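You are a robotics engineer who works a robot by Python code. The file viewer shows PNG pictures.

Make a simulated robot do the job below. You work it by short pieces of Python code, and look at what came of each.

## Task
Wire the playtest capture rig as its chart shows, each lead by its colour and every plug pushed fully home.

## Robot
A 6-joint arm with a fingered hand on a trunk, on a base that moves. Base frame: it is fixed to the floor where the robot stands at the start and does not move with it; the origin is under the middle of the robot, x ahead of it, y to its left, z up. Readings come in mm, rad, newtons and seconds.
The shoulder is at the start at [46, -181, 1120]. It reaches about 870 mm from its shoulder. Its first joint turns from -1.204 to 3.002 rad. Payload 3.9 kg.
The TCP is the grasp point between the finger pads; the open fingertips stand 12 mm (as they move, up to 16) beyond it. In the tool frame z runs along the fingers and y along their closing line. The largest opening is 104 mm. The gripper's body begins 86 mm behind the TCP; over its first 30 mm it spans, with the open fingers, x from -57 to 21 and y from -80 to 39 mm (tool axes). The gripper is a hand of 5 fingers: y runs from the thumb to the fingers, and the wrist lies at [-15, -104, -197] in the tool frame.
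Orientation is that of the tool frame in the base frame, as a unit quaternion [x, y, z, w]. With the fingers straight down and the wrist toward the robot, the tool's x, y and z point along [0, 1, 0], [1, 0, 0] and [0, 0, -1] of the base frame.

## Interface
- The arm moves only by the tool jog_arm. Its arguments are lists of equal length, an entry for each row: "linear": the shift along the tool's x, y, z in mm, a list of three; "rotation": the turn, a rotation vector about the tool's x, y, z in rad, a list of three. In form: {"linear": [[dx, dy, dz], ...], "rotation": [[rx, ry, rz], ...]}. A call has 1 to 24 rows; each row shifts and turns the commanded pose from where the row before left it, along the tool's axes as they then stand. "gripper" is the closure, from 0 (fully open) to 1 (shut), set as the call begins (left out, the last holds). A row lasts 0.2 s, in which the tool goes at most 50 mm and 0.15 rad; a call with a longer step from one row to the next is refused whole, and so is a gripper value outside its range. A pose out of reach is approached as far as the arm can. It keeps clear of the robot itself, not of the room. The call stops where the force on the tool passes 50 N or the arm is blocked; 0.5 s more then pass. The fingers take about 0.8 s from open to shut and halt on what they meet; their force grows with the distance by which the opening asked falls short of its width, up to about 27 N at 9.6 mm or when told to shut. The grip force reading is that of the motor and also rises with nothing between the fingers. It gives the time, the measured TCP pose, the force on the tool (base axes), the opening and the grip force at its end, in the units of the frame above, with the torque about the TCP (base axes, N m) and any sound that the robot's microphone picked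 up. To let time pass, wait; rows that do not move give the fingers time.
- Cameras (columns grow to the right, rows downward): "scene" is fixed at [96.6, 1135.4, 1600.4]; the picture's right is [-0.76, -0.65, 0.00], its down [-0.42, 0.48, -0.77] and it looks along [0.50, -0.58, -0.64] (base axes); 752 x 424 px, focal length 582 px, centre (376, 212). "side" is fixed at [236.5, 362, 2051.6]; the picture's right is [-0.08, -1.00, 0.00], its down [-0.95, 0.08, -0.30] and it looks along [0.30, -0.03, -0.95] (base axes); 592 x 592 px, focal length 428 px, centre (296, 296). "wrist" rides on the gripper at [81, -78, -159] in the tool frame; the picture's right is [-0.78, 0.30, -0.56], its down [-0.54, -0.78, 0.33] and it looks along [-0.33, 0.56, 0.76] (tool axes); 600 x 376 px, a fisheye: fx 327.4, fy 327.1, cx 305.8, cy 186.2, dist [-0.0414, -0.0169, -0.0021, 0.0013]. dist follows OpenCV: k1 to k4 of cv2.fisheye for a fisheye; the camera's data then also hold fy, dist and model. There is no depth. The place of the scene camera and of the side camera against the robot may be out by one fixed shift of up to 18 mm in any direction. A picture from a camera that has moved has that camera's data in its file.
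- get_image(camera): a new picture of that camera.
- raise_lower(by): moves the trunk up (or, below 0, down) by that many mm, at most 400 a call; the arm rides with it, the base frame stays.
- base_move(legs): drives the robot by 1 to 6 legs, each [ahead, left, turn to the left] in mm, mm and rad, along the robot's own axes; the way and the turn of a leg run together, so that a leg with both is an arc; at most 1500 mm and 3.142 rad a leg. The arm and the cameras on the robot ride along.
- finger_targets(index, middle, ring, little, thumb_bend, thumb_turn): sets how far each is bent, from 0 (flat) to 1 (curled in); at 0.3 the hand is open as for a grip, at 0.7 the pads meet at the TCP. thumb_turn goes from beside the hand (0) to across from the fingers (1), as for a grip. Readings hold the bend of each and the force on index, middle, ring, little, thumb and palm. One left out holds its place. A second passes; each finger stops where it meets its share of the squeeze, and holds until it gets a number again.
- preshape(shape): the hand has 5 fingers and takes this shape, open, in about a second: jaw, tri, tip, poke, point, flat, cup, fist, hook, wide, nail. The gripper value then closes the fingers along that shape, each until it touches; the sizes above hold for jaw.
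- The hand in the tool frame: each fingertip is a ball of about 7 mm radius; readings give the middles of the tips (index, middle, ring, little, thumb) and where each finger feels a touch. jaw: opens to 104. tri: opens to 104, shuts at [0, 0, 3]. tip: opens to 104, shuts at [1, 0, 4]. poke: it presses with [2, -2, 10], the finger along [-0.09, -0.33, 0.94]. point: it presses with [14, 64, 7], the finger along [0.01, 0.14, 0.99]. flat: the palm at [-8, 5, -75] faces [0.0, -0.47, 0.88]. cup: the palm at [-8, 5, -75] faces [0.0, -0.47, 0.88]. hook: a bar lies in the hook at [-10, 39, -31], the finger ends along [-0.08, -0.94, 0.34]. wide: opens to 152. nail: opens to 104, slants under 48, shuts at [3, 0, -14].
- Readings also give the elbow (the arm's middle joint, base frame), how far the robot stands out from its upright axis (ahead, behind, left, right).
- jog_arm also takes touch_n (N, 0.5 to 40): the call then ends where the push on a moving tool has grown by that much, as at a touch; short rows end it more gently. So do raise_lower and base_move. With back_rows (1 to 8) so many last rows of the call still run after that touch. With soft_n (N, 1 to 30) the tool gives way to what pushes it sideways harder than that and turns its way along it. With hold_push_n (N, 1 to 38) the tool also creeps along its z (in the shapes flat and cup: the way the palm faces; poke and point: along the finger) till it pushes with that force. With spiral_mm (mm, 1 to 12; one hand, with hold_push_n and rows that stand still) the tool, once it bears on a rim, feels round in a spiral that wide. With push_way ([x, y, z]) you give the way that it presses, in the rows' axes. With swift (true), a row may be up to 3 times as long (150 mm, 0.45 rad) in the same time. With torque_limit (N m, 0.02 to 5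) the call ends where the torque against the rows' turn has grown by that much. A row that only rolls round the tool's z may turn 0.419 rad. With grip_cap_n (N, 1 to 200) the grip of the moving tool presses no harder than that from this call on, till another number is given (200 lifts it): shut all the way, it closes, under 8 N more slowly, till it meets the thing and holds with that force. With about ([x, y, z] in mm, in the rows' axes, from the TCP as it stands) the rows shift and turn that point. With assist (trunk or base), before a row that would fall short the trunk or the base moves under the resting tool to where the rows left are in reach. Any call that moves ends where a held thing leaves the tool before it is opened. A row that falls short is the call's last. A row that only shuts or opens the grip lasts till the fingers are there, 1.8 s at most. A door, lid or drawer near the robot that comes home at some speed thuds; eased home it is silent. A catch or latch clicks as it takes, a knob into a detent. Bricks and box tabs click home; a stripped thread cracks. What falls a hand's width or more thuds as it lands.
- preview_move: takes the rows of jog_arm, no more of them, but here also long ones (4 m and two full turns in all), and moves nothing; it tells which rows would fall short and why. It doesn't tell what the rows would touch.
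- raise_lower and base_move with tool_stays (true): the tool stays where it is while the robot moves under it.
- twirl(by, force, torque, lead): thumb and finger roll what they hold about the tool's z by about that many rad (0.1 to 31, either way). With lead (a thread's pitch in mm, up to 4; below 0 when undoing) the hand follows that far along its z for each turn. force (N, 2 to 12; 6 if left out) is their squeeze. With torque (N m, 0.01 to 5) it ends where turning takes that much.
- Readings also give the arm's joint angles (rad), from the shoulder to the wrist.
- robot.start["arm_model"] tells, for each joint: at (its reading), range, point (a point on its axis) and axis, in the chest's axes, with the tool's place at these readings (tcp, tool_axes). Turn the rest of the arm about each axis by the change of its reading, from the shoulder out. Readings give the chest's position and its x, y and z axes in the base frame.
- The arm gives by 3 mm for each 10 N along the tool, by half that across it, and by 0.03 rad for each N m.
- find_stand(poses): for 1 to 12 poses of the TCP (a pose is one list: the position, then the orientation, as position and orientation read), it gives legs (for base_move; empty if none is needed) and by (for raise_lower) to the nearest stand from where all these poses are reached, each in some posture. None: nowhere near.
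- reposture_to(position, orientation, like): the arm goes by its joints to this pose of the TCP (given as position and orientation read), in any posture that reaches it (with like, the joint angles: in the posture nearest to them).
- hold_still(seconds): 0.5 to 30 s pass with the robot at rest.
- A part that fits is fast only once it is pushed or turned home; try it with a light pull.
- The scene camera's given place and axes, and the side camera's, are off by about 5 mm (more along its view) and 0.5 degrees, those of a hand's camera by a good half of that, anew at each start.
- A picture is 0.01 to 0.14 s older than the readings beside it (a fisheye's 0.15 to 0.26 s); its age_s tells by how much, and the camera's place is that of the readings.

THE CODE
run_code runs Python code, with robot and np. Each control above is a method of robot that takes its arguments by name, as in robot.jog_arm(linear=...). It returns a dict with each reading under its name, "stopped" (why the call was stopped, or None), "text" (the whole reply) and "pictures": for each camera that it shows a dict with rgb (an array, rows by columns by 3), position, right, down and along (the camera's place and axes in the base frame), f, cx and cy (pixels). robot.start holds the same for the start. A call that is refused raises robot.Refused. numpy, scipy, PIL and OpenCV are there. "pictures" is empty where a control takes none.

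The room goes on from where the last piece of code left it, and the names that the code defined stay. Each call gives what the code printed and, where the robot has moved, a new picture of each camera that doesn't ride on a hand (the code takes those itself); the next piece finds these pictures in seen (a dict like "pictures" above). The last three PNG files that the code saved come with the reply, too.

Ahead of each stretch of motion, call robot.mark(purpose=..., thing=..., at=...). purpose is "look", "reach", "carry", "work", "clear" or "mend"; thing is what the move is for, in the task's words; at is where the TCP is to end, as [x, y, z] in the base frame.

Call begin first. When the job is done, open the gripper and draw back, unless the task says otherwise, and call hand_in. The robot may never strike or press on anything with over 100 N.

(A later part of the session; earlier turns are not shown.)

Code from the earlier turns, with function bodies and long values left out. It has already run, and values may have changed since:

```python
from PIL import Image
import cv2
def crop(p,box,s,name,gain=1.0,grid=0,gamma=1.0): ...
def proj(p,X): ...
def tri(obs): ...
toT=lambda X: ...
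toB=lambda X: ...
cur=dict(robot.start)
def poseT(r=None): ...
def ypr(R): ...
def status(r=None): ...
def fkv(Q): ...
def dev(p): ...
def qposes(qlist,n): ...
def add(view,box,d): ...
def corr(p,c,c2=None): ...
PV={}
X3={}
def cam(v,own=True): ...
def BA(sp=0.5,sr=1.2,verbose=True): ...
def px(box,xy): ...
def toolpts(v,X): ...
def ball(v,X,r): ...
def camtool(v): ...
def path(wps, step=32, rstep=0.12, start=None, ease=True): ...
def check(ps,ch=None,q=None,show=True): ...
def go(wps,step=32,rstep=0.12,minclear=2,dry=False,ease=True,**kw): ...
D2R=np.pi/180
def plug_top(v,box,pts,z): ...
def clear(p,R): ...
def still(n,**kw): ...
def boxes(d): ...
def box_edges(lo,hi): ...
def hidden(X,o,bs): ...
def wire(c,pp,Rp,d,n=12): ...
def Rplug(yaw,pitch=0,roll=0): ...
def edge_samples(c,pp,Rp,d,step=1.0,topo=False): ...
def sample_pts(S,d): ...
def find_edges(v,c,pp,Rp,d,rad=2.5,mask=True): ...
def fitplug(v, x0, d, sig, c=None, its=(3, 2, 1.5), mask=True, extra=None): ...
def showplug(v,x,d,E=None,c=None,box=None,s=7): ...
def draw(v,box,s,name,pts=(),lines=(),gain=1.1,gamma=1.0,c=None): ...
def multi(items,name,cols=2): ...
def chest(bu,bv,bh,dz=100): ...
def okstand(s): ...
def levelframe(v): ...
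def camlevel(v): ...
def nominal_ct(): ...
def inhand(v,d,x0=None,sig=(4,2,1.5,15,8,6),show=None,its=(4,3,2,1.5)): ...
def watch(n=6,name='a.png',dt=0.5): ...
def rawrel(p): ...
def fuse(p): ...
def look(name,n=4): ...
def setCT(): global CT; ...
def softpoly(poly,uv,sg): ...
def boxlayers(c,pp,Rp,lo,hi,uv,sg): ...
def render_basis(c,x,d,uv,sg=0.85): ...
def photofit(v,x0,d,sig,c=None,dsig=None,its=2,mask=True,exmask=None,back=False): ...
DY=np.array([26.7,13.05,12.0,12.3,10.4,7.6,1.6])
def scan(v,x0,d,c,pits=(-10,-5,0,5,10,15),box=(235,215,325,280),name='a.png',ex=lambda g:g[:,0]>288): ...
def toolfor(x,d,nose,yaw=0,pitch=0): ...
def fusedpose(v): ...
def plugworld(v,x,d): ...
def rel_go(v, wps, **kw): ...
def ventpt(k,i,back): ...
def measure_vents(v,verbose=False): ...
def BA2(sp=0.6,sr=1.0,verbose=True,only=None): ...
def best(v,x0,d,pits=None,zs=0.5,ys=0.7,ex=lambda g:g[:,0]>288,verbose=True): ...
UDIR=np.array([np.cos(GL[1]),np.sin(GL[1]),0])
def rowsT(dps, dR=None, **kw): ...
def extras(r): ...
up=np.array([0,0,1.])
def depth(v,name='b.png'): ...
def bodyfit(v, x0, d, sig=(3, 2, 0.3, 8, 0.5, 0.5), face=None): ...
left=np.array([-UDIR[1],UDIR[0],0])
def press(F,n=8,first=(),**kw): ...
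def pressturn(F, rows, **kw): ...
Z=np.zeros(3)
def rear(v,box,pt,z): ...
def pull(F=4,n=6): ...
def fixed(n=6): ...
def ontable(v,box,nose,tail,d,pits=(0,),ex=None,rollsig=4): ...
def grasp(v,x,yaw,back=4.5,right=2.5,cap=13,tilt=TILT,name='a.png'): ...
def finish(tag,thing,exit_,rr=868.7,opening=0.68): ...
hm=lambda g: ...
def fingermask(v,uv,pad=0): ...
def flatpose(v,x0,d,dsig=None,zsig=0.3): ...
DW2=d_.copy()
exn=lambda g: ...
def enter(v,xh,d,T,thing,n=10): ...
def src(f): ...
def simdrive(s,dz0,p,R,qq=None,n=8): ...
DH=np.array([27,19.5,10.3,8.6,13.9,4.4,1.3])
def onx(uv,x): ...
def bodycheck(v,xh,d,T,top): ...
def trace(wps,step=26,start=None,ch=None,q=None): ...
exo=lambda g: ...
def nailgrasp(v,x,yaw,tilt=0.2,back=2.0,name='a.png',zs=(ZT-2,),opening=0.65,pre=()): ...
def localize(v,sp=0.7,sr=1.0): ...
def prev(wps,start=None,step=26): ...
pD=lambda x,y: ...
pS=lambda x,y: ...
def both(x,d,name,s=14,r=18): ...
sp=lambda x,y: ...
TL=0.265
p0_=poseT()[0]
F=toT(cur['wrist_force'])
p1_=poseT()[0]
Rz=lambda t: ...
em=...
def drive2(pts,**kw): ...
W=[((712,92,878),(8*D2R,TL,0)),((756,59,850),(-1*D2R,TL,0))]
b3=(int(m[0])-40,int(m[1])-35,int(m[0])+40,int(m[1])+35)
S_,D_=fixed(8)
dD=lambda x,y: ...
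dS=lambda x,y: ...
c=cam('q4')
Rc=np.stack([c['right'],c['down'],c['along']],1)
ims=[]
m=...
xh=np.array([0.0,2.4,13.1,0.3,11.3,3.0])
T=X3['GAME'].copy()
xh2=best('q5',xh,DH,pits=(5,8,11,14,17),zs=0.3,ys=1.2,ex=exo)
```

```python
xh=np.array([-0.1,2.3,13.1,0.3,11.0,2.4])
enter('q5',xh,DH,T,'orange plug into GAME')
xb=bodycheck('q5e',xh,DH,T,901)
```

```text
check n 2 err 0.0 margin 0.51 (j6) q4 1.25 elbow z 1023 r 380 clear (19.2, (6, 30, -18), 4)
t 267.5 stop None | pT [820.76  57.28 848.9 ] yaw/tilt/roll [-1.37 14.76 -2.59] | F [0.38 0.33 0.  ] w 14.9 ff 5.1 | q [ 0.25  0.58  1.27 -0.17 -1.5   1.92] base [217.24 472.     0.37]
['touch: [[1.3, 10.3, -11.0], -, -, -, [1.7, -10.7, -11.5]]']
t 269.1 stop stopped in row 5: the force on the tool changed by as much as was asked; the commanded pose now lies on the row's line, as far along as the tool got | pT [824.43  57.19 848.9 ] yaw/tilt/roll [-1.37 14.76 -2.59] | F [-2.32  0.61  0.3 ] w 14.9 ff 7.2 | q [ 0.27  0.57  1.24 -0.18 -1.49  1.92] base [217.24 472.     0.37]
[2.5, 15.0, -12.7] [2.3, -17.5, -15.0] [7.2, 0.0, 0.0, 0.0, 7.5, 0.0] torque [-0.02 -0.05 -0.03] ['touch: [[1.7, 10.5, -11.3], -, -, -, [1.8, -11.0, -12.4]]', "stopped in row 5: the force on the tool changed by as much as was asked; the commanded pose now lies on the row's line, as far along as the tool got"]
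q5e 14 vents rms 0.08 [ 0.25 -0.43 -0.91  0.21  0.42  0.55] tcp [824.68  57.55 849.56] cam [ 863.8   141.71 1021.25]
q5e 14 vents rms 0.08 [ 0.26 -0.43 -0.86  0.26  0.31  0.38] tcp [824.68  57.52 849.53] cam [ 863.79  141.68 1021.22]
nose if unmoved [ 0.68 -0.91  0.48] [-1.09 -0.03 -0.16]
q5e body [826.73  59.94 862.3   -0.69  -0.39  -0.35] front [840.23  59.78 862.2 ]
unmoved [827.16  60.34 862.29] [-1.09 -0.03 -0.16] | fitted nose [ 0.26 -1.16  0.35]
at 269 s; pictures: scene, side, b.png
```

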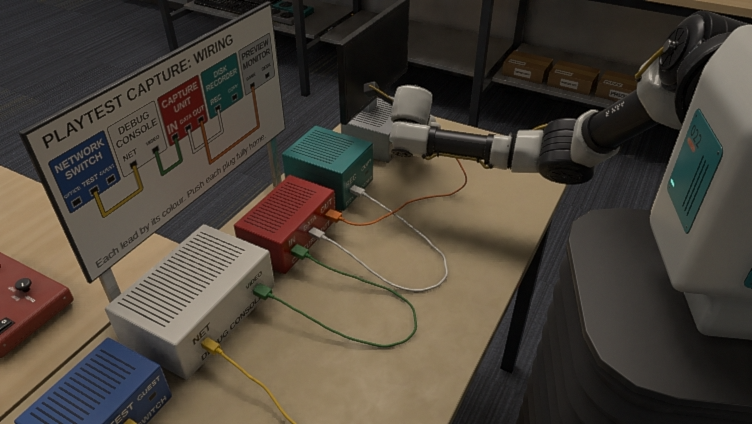

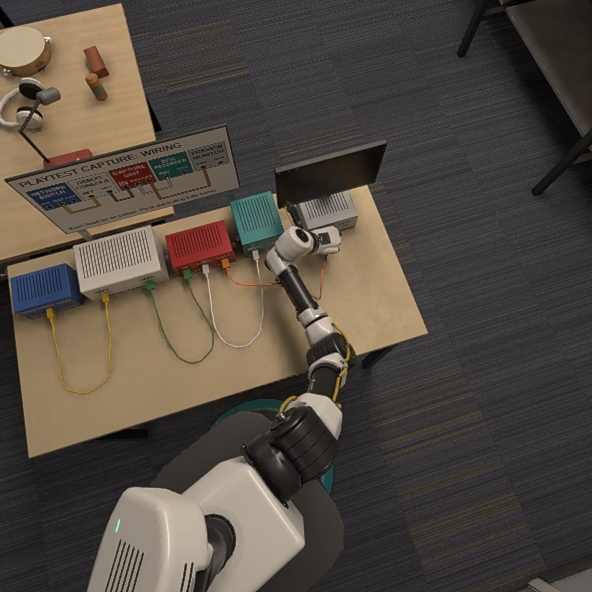

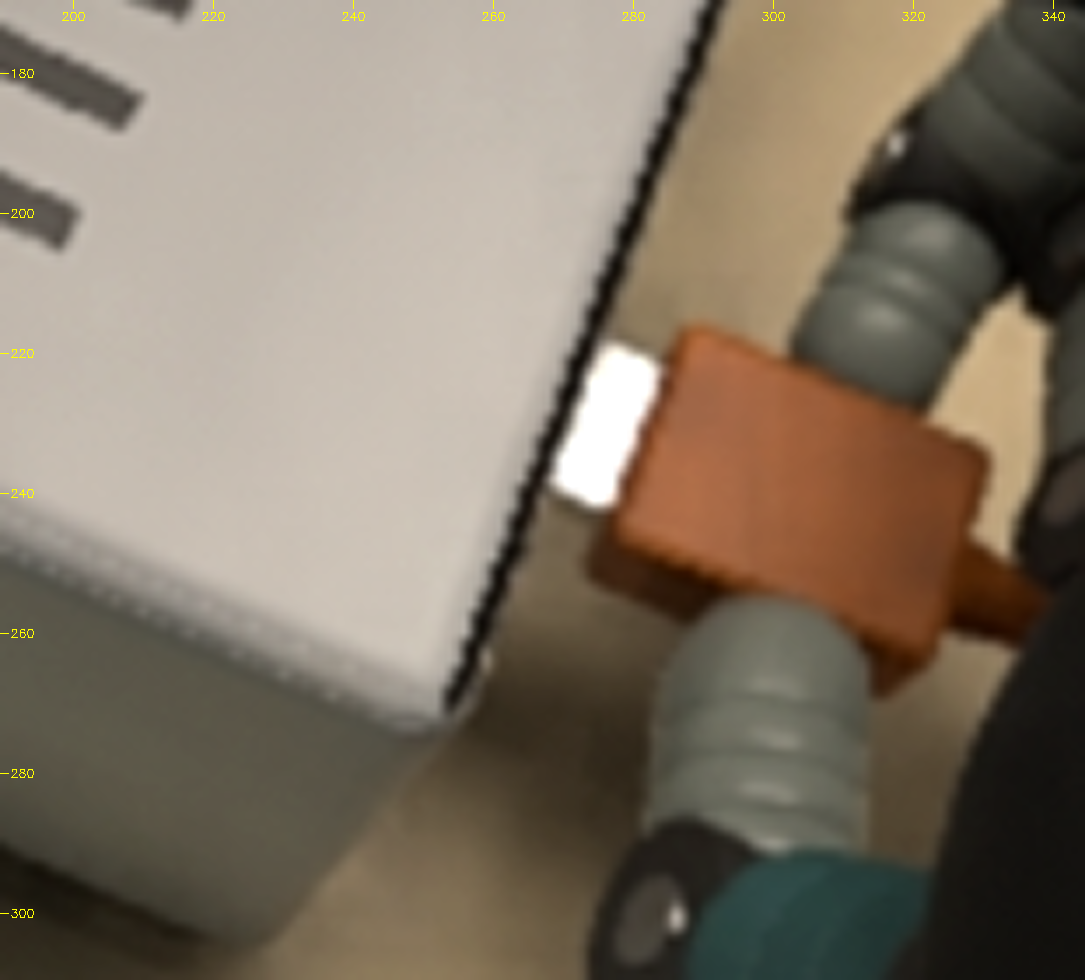

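```python
r=press(4.5,n=3,first=[0.45*left-0.1*up]*3)
depth('q6'); print(plugworld('q6',xh,DH)[0]-T); xb=bodycheck('q6',xh,DH,T,901)
```

```text
t 270.5 stop None | pT [824.34  57.72 848.6 ] yaw/tilt/roll [-1.48 14.65 -2.56] | F [-5.25 -0.59 -0.1 ] w 14.3 ff 11.9 | q [ 0.27  0.56  1.24 -0.19 -1.49  1.92] base [217.14 472.02   0.37]
[4.4, 13.5, -12.6] [2.8, -15.7, -15.3] [12.1, 0.0, 0.0, 0.0, 11.3, 0.1] torque [ 0.01 -0.04 -0.06] ['mean force: [-4.34, -1.28, 0.69]', 'touch: [[3.0, 9.3, -12.2], -, -, -, [1.5, -10.4, -11.9]]']
q6 14 vents rms 0.10 [ 0.02  0.13 -0.62  0.1   0.05  0.06] tcp [824.5   58.03 848.9 ] cam [ 863.97  142.1  1020.56]
q6 14 vents rms 0.10 [ 0.01  0.12 -0.57  0.13  0.04  0.03] tcp [824.51  58.   848.86] cam [ 863.97  142.07 1020.52]
[ 0.52 -0.47 -0.22]
q6 body [826.69  60.1  861.65  -2.1   -0.38  -0.38] front [840.18  59.61 861.56]
unmoved [827.    60.81 861.62] [-1.18 -0.11 -0.15] | fitted nose [ 0.2  -1.54 -0.3 ]
at 271 s; pictures: scene, side, b.png
```

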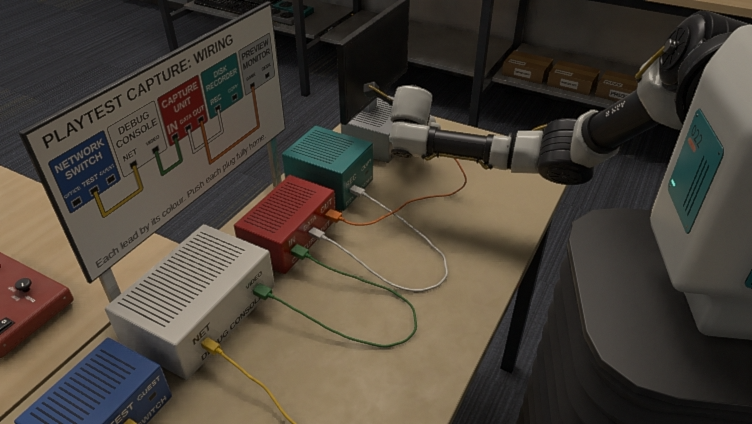

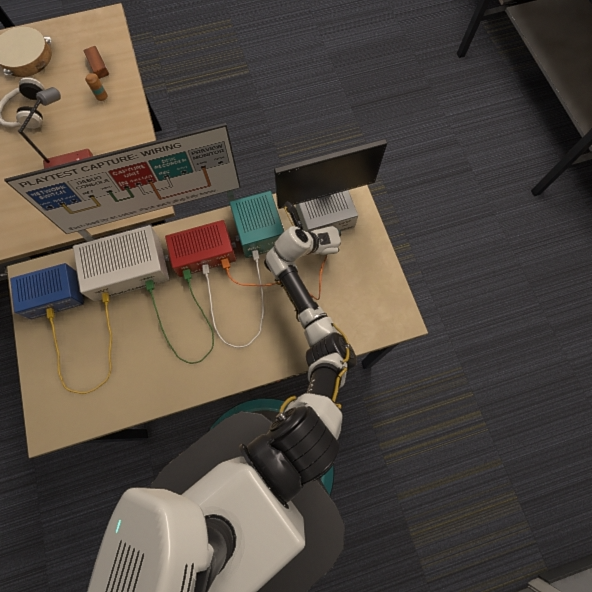

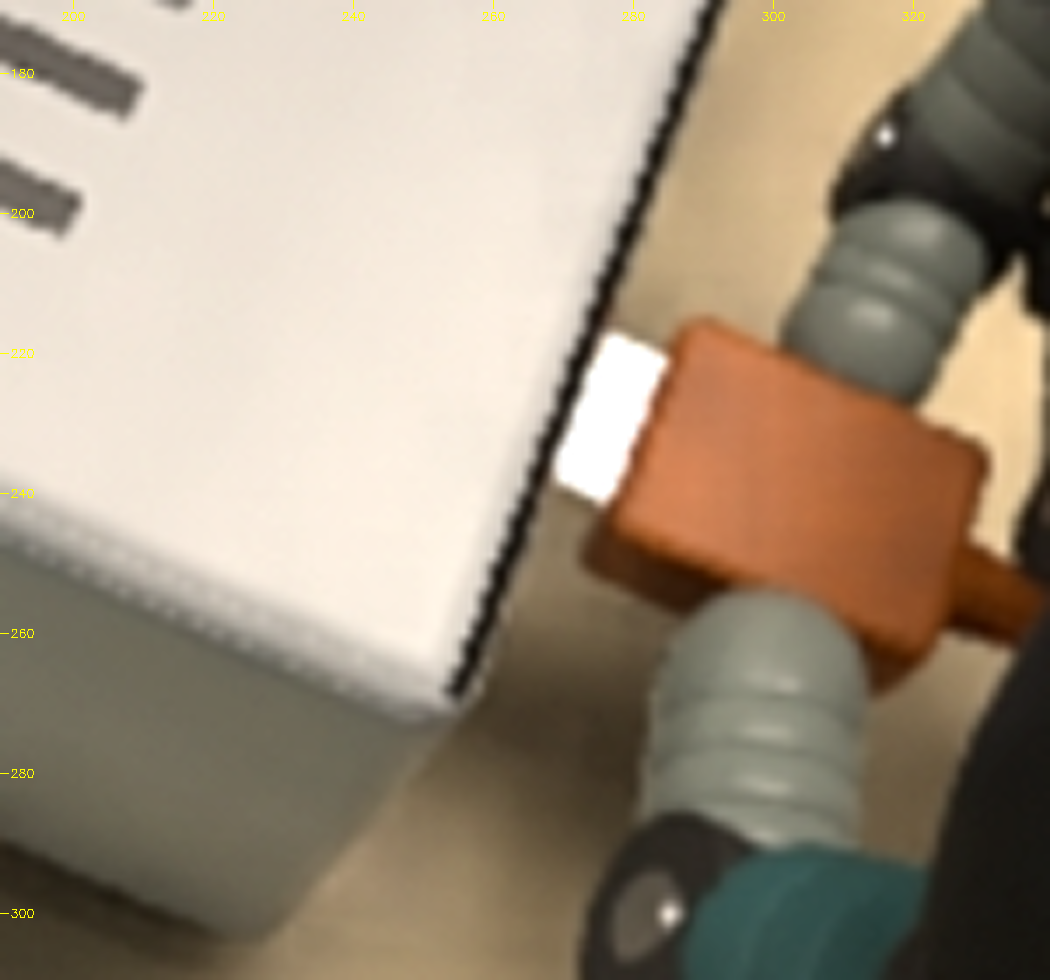

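```python
robot.mark(purpose='work',thing='orange plug into GAME',at=toB([836,58.5,848.5]).tolist())
r=rowsT([-1.6*UDIR,-1.4*UDIR+0.8*left-0.3*up])
depth('q7'); print(plugworld('q7',xh,DH)[0]-T); xb=bodycheck('q7',xh,DH,T,901)
# the plug's outline in the hand picture, against the grasp picture and plugs that went in
for v,pit in (('q1d',10.6),('q1g',10.6),('q2',11),('q3',11),('q4',11),('q5',11),('q7',11),('n1',14),('n2',14),('n0g',14.2),('m1',14.3),('m2',14.3)):
    x0=np.array([-0.5,2.5,13.3,0,11,3.]); 
    if v=='q1d': x0[[1,3]]=(-1,-6)
    if v[0]=='m': x0[0]=-1.8
    c=camlevel(v); x,sd,E=fitplug(v,x0,DH,np.array([4,2,0.05,10,0.05,0.05]),c=c,its=(4,3,2,1.5))
    x,sd,dd,cst=photofit(v,x,DH,np.array([4,2,0.05,10,0.05,0.05]),c=c,dsig=np.array([2,2,2,2,2,0.1,0.1]),exmask=(lambda g:g[:,0]>333) if v[:2]!='q1' and v!='n0g' else exo)
    print(v,pit,x[[0,1,3]],dd[:5],'L+nose',round(dd[0]+dd[3],2),round(cst,3))
```

```text
t 271.4 stop None | pT [824.66  61.03 847.6 ] yaw/tilt/roll [-1.37 14.76 -2.59] | F [-0.78  0.17  0.6 ] w 15.3 ff 5.1 | q [ 0.26  0.56  1.25 -0.19 -1.5   1.92] base [217.26 472.1    0.37]
[3.1, 15.2, -13.4] [2.8, -15.7, -15.3] [7.0, 0.0, 0.0, 0.0, 6.9, 0.0] torque [-0.02 -0.02 -0.04] ['touch: [[3.5, 10.0, -12.9], -, -, -, [1.7, -11.1, -13.2]]']
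q7 14 vents rms 0.13 [ 1.06 -1.16 -0.19  0.13  0.7   0.74] tcp [823.78  60.19 849.14] cam [ 862.91  144.44 1020.78]
q7 14 vents rms 0.15 [ 1.1  -1.13 -0.18  0.07  0.74  0.79] tcp [823.72  60.2  849.13] cam [ 862.86  144.44 1020.78]
[-0.28  1.79  0.07]
q7 body [825.84  62.18 861.92  -3.99  -0.24  -0.39] front [839.31  61.24 861.86]
unmoved [826.2   63.03 861.89] [-1.07 -0.05 -0.18] | fitted nose [-0.68 -0.19  0.02]
q1d 10.6 [-0.54 -0.65 -5.09] [27.44 19.79 10.16  5.49 13.32] L+nose 32.93 0.123
q1g 10.6 [-0.51  3.24  0.68] [27.39 19.67 10.66  5.28 13.51] L+nose 32.67 0.151
q2 11 [-0.08  2.01 -0.8 ] [26.95 19.64 11.78  8.02 13.62] L+nose 34.97 0.144
q3 11 [-0.16  1.97  0.26] [26.93 19.77 11.14  8.13 13.56] L+nose 35.05 0.153
q4 11 [0.3  2.28 1.05] [26.38 19.53 11.09  8.81 13.08] L+nose 35.19 0.14
q5 11 [0.07 2.11 1.18] [26.83 19.45 11.45  7.09 13.25] L+nose 33.92 0.133
q7 11 [-0.71  1.01 -0.26] [27.52 19.7  10.26  7.5  13.3 ] L+nose 35.02 0.27
n1 14 [-0.27  2.23  1.58] [26.86 20.04 11.68  8.18 13.79] L+nose 35.03 0.078
n2 14 [-0.33  2.2   1.76] [27.02 19.81 12.27  9.45 13.6 ] L+nose 36.47 0.078
n0g 14.2 [-0.33  2.92  1.57] [27.93 20.07 10.92  9.18 13.77] L+nose 37.12 0.086
m1 14.3 [-1.7   2.36  0.14] [26.85 20.13 11.45  8.17 13.68] L+nose 35.02 0.093
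m2 14.3 [-1.69  2.22  0.44] [26.85 20.39 12.42  9.44 13.55] L+nose 36.29 0.131
at 271 s; pictures: scene, side, b.png
```

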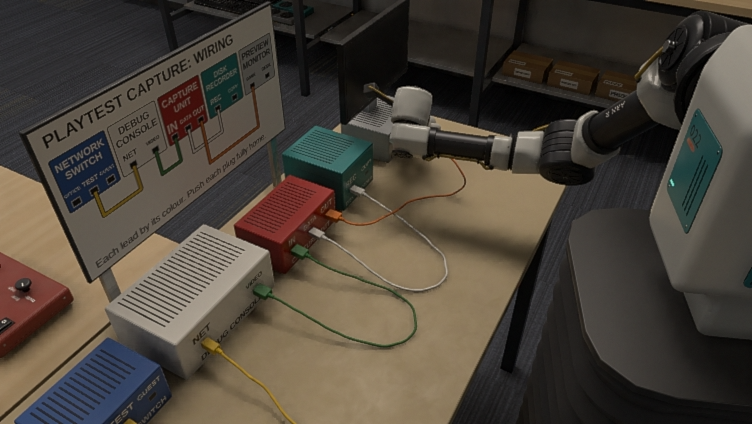

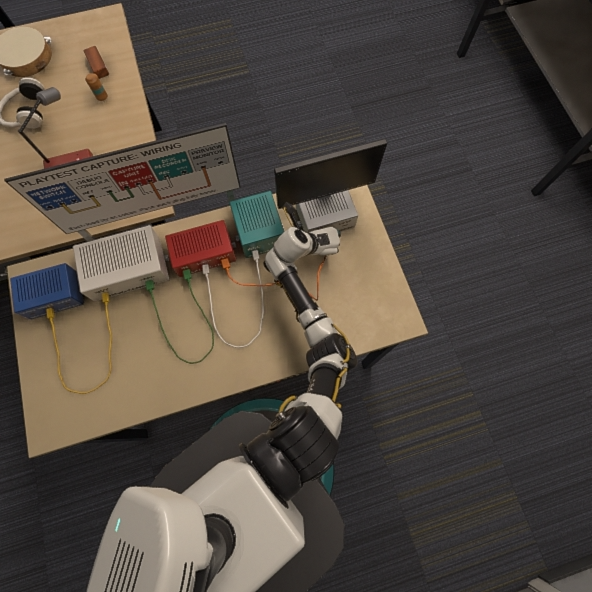

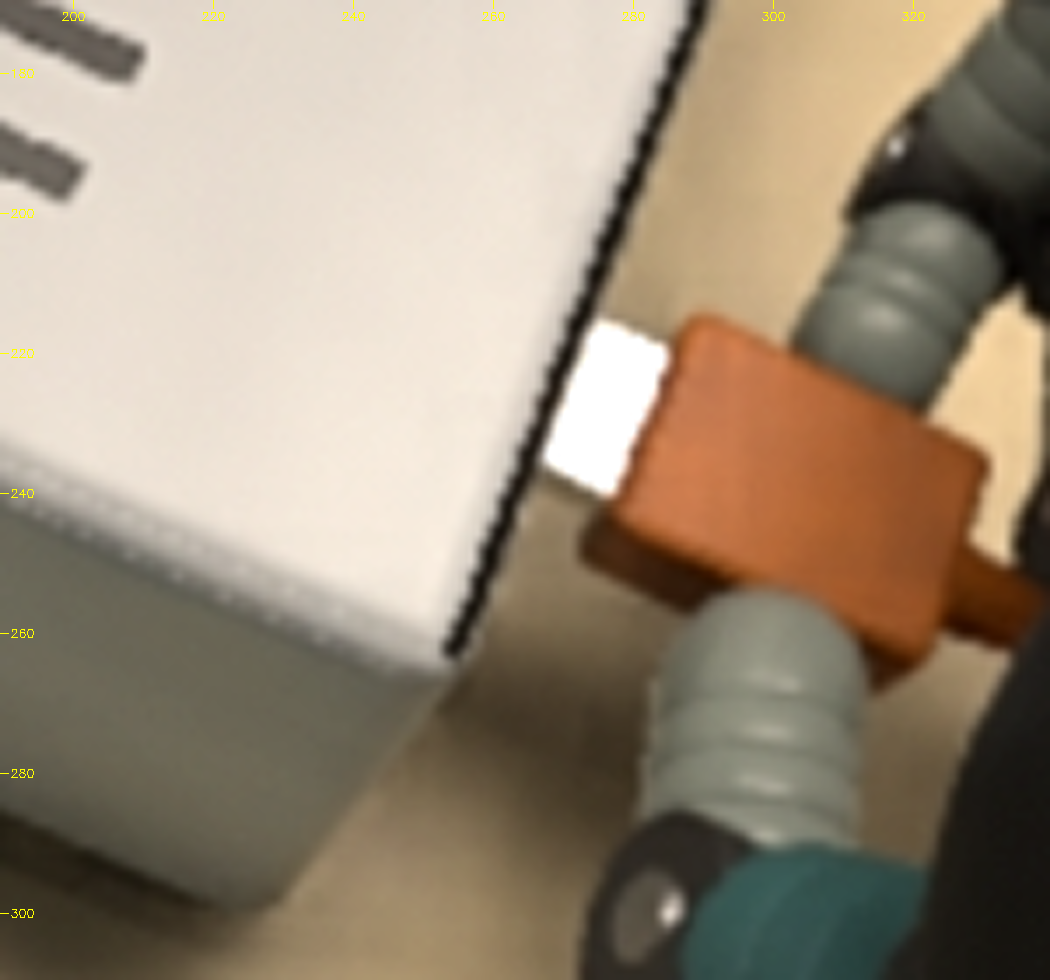

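```python
r=rowsT([-0.6*up+0.2*UDIR]+[1.2*UDIR]*7,touch_n=3.5)
depth('q8'); print(plugworld('q8',xh,DH)[0]-T); xb=bodycheck('q8',xh,DH,T,901)
```

```text
t 273.1 stop stopped in row 6: the force on the tool changed by as much as was asked; the commanded pose now lies on the row's line, as far along as the tool got | pT [825.92  60.24 848.7 ] yaw/tilt/roll [-1.37 14.76 -2.59] | F [-1.33 -0.94  0.  ] w 15.2 ff 9.4 | q [ 0.28  0.56  1.23 -0.19 -1.49  1.91] base [217.24 472.     0.37]
[3.1, 15.2, -13.4] [2.0, -16.0, -14.9] [10.7, 0.0, 0.1, 0.0, 10.2, 0.0] torque [-0.03 -0.03 -0.02] ['touch: [[0.9, 9.7, -11.4], -, -, -, [1.3, -11.1, -10.9]]', "stopped in row 6: the force on the tool changed by as much as was asked; the commanded pose now lies on the row's line, as far along as the tool got"]
q8 14 vents rms 0.10 [-0.04 -0.37  0.29  0.17 -0.24 -0.33] tcp [826.35  59.92 848.26] cam [ 865.41  143.96 1020.02]
q8 14 vents rms 0.10 [-0.05 -0.37  0.27  0.15 -0.2  -0.27] tcp [826.35  59.93 848.27] cam [ 865.42  143.98 1020.04]
[ 2.35  1.5  -0.77]
q8 body [827.97  61.66 861.08  -3.8   -0.13  -0.35] front [841.44  60.77 861.05]
unmoved [828.83  62.75 861.04] [-1.08 -0.03 -0.11] | fitted nose [ 1.45 -0.63 -0.77]
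at 273 s; pictures: scene, side, b.png
```

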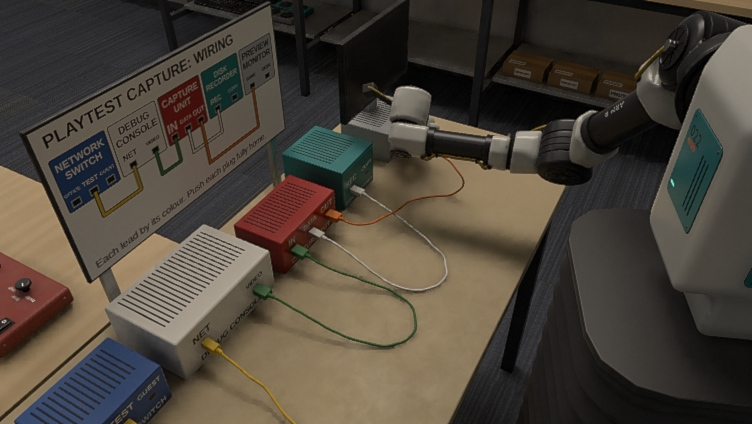

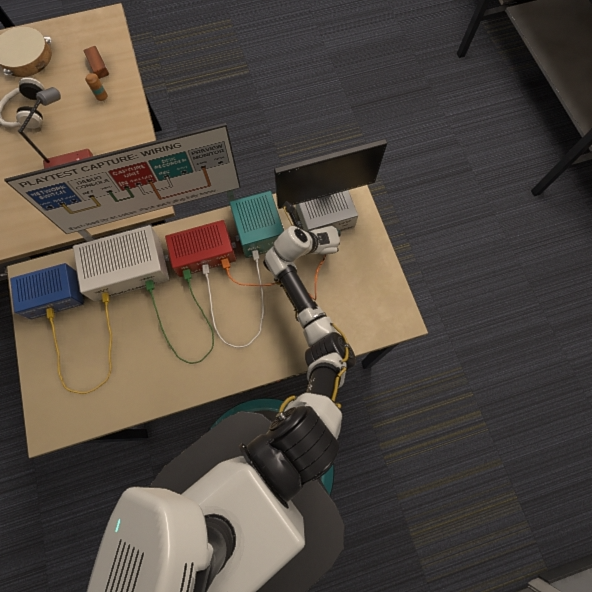

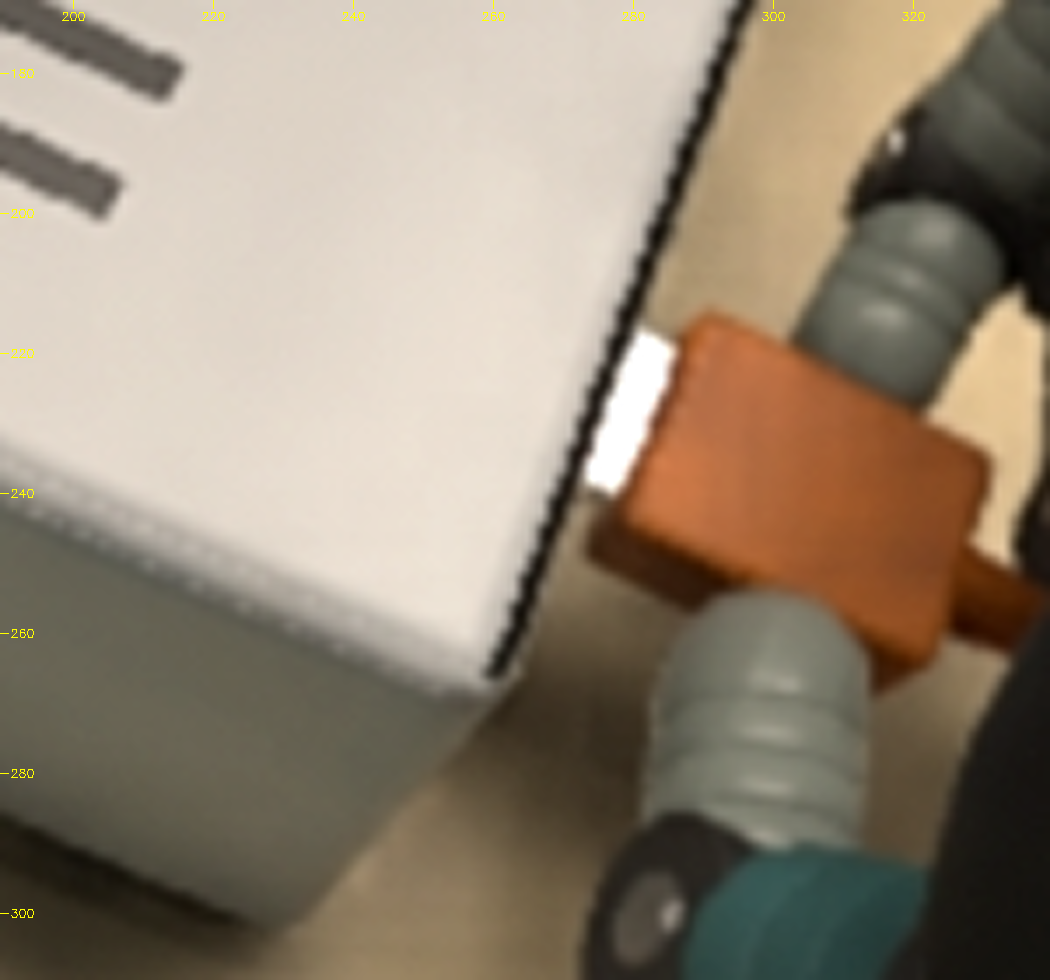

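```python
r=pressturn(17,[(-0.3*left,Z),(Z,Z)]+[(0.05*left,-0.7*D2R*up)]*5+[(Z,Z)]*6,gripper=1.0,grip_cap_n=20)
depth('q9'); print(plugworld('q9',xh,DH)[0]-T)
```

```text
t 276.2 stop None | pT [838.78  61.   848.6 ] yaw/tilt/roll [-4.49 14.58 -2.52] | F [-8.88  2.46  0.2 ] w 13.5 ff 19.8 | q [ 0.36  0.53  1.12 -0.23 -1.49  1.93] base [217.36 472.08   0.37]
[2.5, 14.2, -13.4] [2.4, -15.8, -15.5] [19.4, 0.0, 0.0, 0.0, 22.8, 0.1] torque [-0.07 -0.06  0.15] ['mean force: [-13.66, -1.81, 1.43]', 'touch: [[0.3, 10.2, -10.5], -, -, -, [2.7, -10.9, -11.0]]', 'heard: snap']
q9 13 vents rms 0.14 [ 0.9  -0.3   0.77 -0.25  0.37  0.23] tcp [837.26  60.74 848.23] cam [ 881.57  142.36 1019.88]
q9 13 vents rms 0.14 [ 0.91 -0.28  0.75 -0.25  0.38  0.25] tcp [837.25  60.76 848.25] cam [ 881.56  142.39 1019.9 ]
[13.39  0.95 -0.89]
at 276 s; pictures: scene, side, b.png
```

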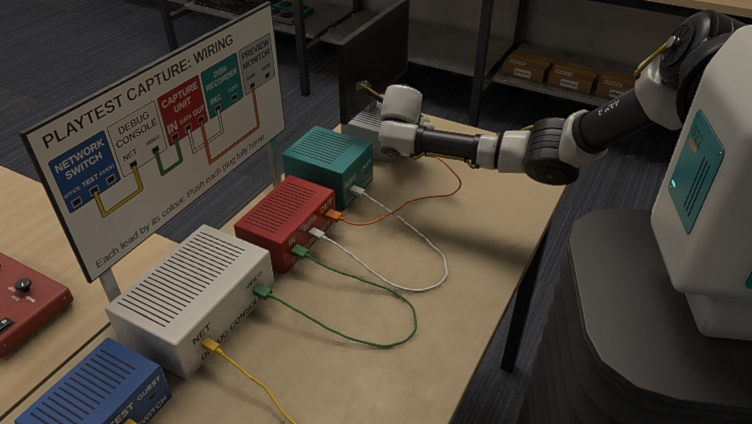

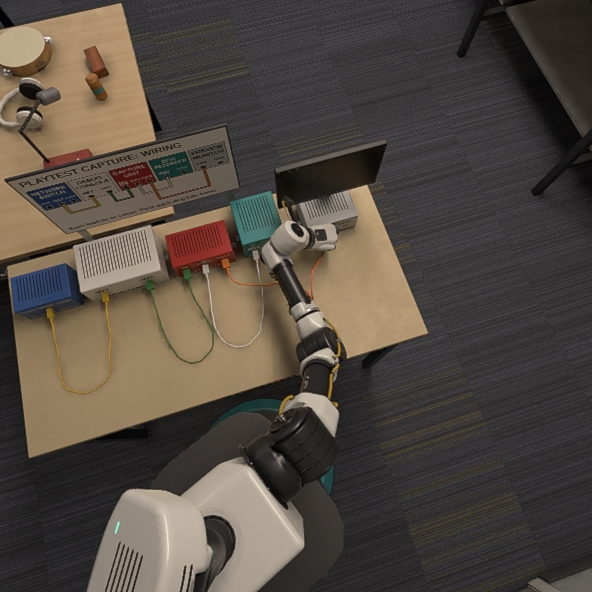

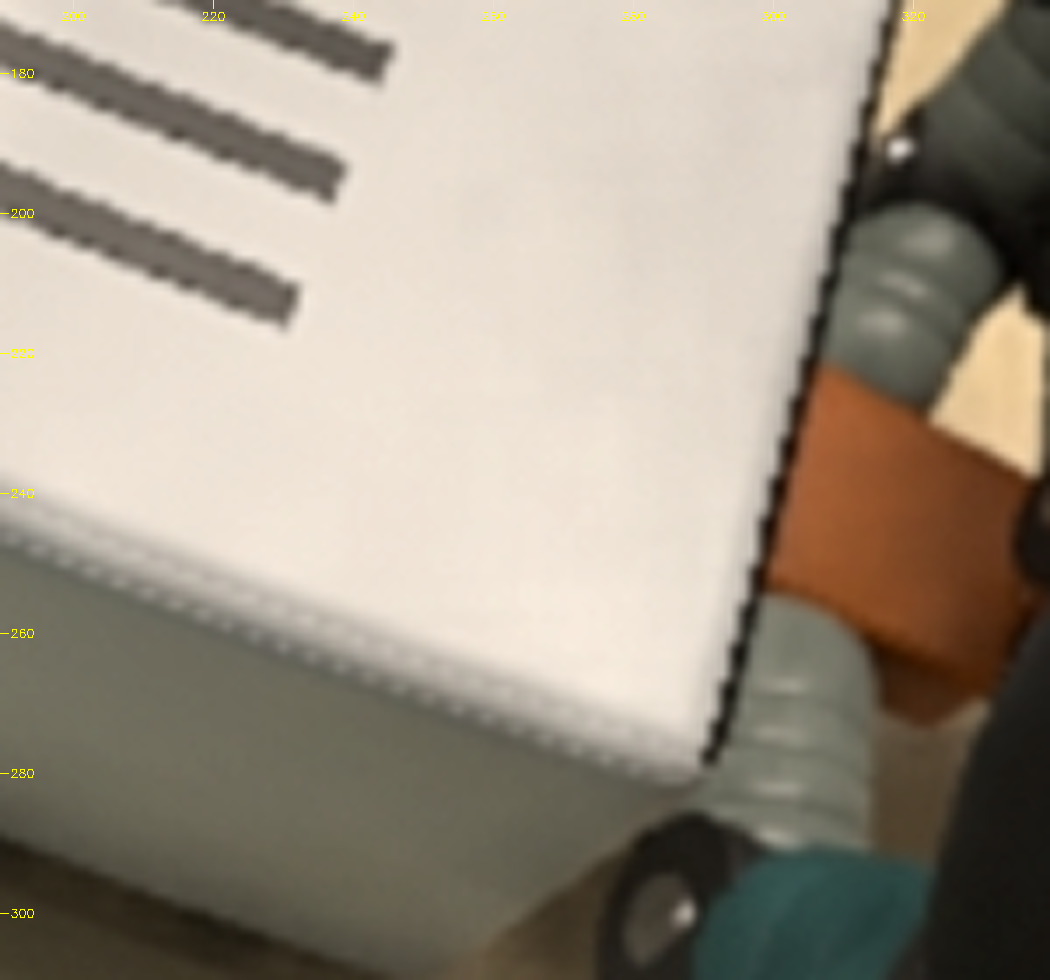

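```python
p,R=poseT(); ex_=[((775,70,900),(0,TL,0)),((700,95,930),(10*D2R,TL,0))]
em,mm,cl,q=check(path([(p+[-12,0,28],tuple(ypr(R)))]+ex_,step=26)); assert prev([(p+[-12,0,28],tuple(ypr(R)))]+ex_) and em<1
robot.mark(purpose='work',thing='light pull on the orange plug in GAME',at=cur['position'])
p0_=poseT()[0]; pull(4,8); F=toT(cur['wrist_force']); p1_=poseT()[0]; print('pull force',F,'went back',p0_-p1_)
if F[0]>2.5 and p0_[0]-p1_[0]<9.5:
    robot.mark(purpose='clear',thing='orange plug in GAME',at=toB(ex_[-1][0]).tolist())
    still(1,gripper=0.66); p,R=poseT()
    go([(p+[-8,0,28],tuple(ypr(R)))],step=16,minclear=0)
    go(ex_,step=26,gripper=0.0)
    look('r0',8); localize('r0'); multi([('r0',(0,0,600,376),2,{})],'a.png',cols=1)
```

```text
check n 8 err 7.6 margin 0.30 (j6) q4 1.15 elbow z 1032 r 386 clear (1.5, (81, -78, -159), 5)
would fall short: row 8 (row 8: the arm can't take that pose from this posture; short by 9.0 mm and 0.017 rad; the last pose is in reach with the trunk moved by 50.0 mm; with assist the robot looks for a place from which the rows are in reach)
Traceback (most recent call last):
  File "code166", line 2, in <module>
    em,mm,cl,q=check(path([(p+[-12,0,28],tuple(ypr(R)))]+ex_,step=26)); assert prev([(p+[-12,0,28],tuple(ypr(R)))]+ex_) and em<1
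                                                                               ^^^^^^^^^^^^^^^^^^^^^^^^^^^^^^^^^^^^^^^^^^^^^^^^^
AssertionError
at 276 s; pictures: scene, side
```

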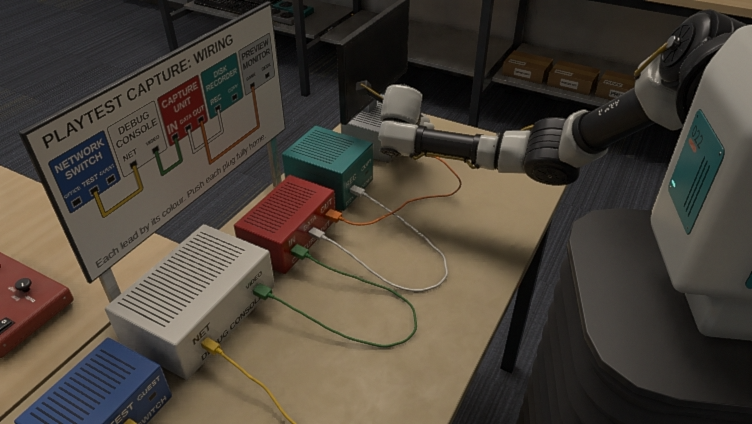

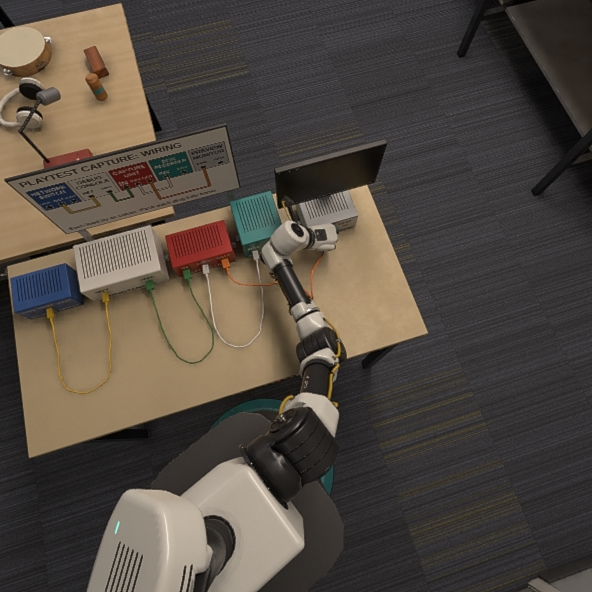

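```python
p,R=poseT(); ex_=[((770,85,900),(4*D2R,TL,0)),((700,165,935),(16*D2R,TL,0))]
W=[(p+[-12,0,28],tuple(ypr(R)))]+ex_; trace(W,step=45)
em,mm,cl,q=check(path(W,step=26)); assert prev(W) and em<1
robot.mark(purpose='work',thing='light pull on the orange plug in GAME',at=cur['position'])
p0_=poseT()[0]; pull(4,8); F=toT(cur['wrist_force']); p1_=poseT()[0]; print('pull force',F,'went back',p0_-p1_)
if F[0]>2.5 and p0_[0]-p1_[0]<9.5:
    robot.mark(purpose='clear',thing='orange plug in GAME',at=toB(ex_[-1][0]).tolist())
    still(1,gripper=0.66); p,R=poseT()
    go([(p+[-8,0,28],tuple(ypr(R)))],step=16,minclear=0)
    go(ex_,step=26,gripper=0.0)
    look('r0',8); localize('r0'); multi([('r0',(0,0,600,376),2,{})],'a.png',cols=1)
```

```text
[832.  61. 869.] [-4. 15. -3.] 0.0 [ 0.34  0.56  1.2  -0.2  -1.54  1.91] [ 468.  185. 1033.]
[799.  70. 890.] [-1. 15. -1.] 0.0 [ 0.16  0.65  1.49 -0.07 -1.65  1.94] [ 430.  144. 1032.]
[764.  89. 903.] [ 5. 15.  0.] 0.0 [-0.03  0.75  1.75  0.06 -1.69  2.  ] [ 393.  104. 1044.]
[734. 115. 917.] [10. 15.  0.] 0.0 [-0.16  0.8   1.95  0.09 -1.73  2.04] [ 370.   82. 1056.]
[710. 147. 929.] [14. 15.  0.] 0.0 [-0.21  0.76  2.1   0.05 -1.79  2.  ] [ 355.   85. 1048.]
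[700. 165. 935.] [16. 15.  0.] 0.0 [-0.2   0.7   2.15 -0.01 -1.83  1.94] [ 349.  100. 1034.]
check n 10 err 0.0 margin 0.18 (j6) q4 1.15 elbow z 1032 r 386 clear (1.4, (81, -78, -159), 5)
every row is in reach
t 278.2 stop None | pT [833.6   61.22 848.  ] yaw/tilt/roll [-4.49 14.58 -2.52] | F [ 4.16  2.16 -0.6 ] w 13.1 ff 20.3 | q [ 0.33  0.54  1.16 -0.22 -1.5   1.94] base [217.26 472.1    0.37]
[2.7, 13.0, -12.6] [6.2, -17.0, -13.9] [17.4, 0.1, 0.0, 0.0, 22.1, 0.0] torque [-0.05  0.08  0.1 ] ['mean force: [1.81, 2.64, -0.52]', 'touch: [[1.7, 9.1, -11.1], -, -, -, [5.8, -13.1, -10.8]]']
pull force [ 4.16  2.16 -0.6 ] went back [ 5.17 -0.21  0.6 ]
t 280.4 stop None | pT [833.56  61.02 847.9 ] yaw/tilt/roll [-4.49 14.58 -2.52] | F [ 0.16  1.19 -0.7 ] w 35.4 ff 0.0 | q [ 0.34  0.54  1.16 -0.23 -1.5   1.94] base [217.24 472.     0.37]
[0.1, 0.0, 0.0, 0.1, 0.0, 0.0] [1.8, 25.0, -14.4] [1.5, -25.5, -15.3] []
check n 2 err 0.0 margin 0.42 (j6) q4 1.21 elbow z 1030 r 385 clear (7.5, (81, -78, -159), 5)
t 281.4 stop None | pT [825.92  60.24 876.6 ] yaw/tilt/roll [-4.96 14.58 -2.57] | F [-0.82 -0.02 -0.4 ] w 35.3 ff 0.0 | q [ 0.3   0.58  1.28 -0.18 -1.6   1.93] base [217.24 472.     0.37]
check n 8 err 0.0 margin 0.17 (j6) q4 1.37 elbow z 1030 r 389 clear (25.1, (81, -78, -159), 5)
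t 284.1 stop None | pT [696.07 164.61 934.3 ] yaw/tilt/roll [16.03 15.58  0.21] | F [0.79 0.34 0.  ] w 96.2 ff 0.0 | q [-0.21  0.7   2.17 -0.02 -1.84  1.95] base [217.24 472.     0.37]
r0 22 vents rms 0.10 [ 0.14  0.61 -0.64 -0.22  0.36  0.02] tcp [695.85 164.77 934.7 ] cam [ 708.1   247.95 1110.83]
r0 22 vents rms 0.10 [ 0.18  0.62 -0.58 -0.19  0.19 -0.02] tcp [695.84 164.73 934.65] cam [ 708.07  247.9  1110.79]
at 286 s; pictures: scene, side, a.png
```

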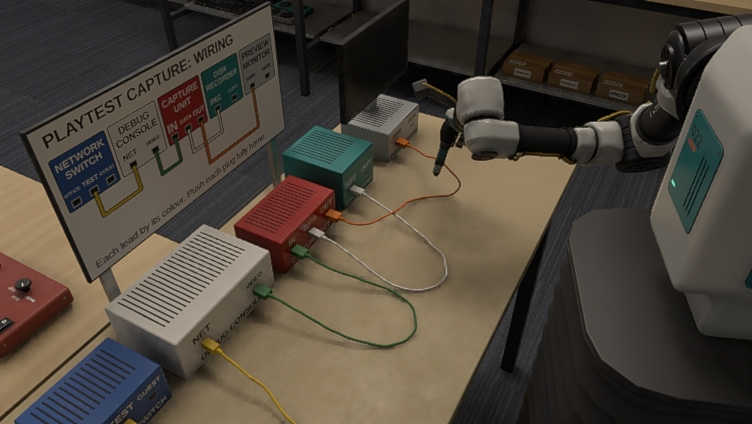

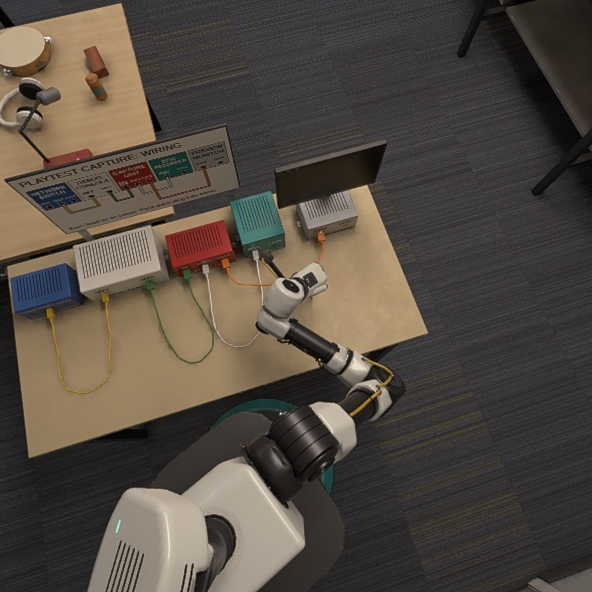

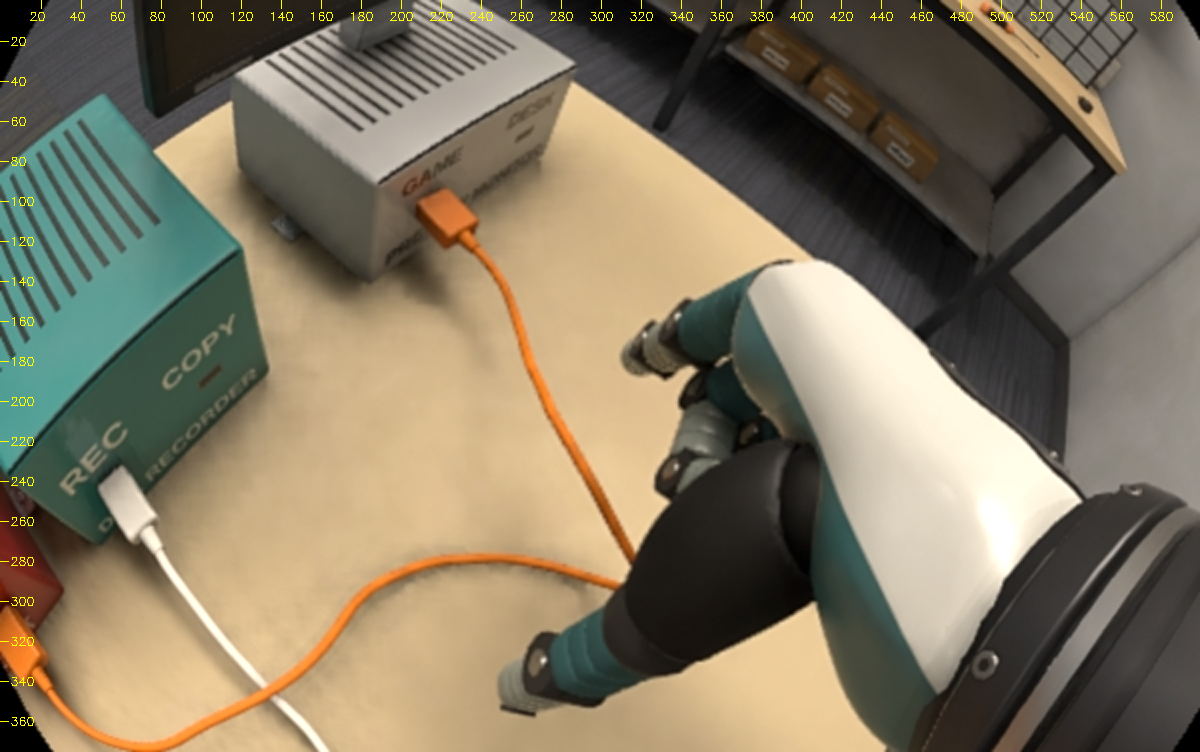

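```python
ims=[]
for k,d_ in (('GAME',DH),('REC',DW2),('OUT',DH)):
    x=np.r_[X3[k]-[1+d_[0]/2,0,0],0,0,0]; m=proj(cam('r0'),x[:3]).astype(int); x0_=max(0,m[0]-33)
    ims.append(showplug('r0',x,d_,c=cam('r0'),s=9,box=(x0_,m[1]-30,x0_+66,m[1]+30)))
multi(ims,'a.png',cols=3)
S_,D_=fixed(10); rows_=[]
for cc,s,r_ in ((S_,7,17),(D_,12,10)):
    row=[]
    for k,d_ in (('TEST',DY),('NET',DY),('VIDEO',DH),('IN',DH),('DATA',DW2),('OUT',DH),('REC',DW2),('GAME',DH)):
        x=np.r_[X3[k]-[1+d_[0]/2,0,0],0,0,0]; m=proj(cc,x[:3]).astype(int); box=np.array([m[0]-r_,m[1]-r_,m[0]+r_,m[1]+r_]); t=np.zeros((240,240,3),np.uint8)
        if box[3]<cc['rgb'].shape[0]:
            a_=crop(cc,tuple(box),s,None,1.4)
            for Ln in wire(cc,x[:3],Rplug(0,0,0),d_)[:9]: cv2.polylines(a_,[((proj(cc,np.array(Ln))-box[:2])*s*16).round().astype(np.int32)],False,(0,255,255),1,cv2.LINE_AA,4)
            t[:a_.shape[0],:a_.shape[1]]=a_
        cv2.putText(t,k,(5,18),cv2.FONT_HERSHEY_SIMPLEX,0.6,(255,255,0),1); row.append(t)
    rows_.append(np.hstack(row))
Image.fromarray(np.vstack(rows_)).save('b.png')
Image.fromarray(np.hstack([crop(S_,(20,0,300,290),3,None,1.4),crop(D_,(0,140,380,430),3,None,1.2)])).save('c.png'); status()
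```

```text
t 284.1 stop None | pT [696.07 164.61 934.3 ] yaw/tilt/roll [16.03 15.58  0.21] | F [0.79 0.34 0.  ] w 96.2 ff 0.0 | q [-0.21  0.7   2.17 -0.02 -1.84  1.95] base [217.24 472.     0.37]
at 290 s; pictures: a.png, b.png, c.png
```

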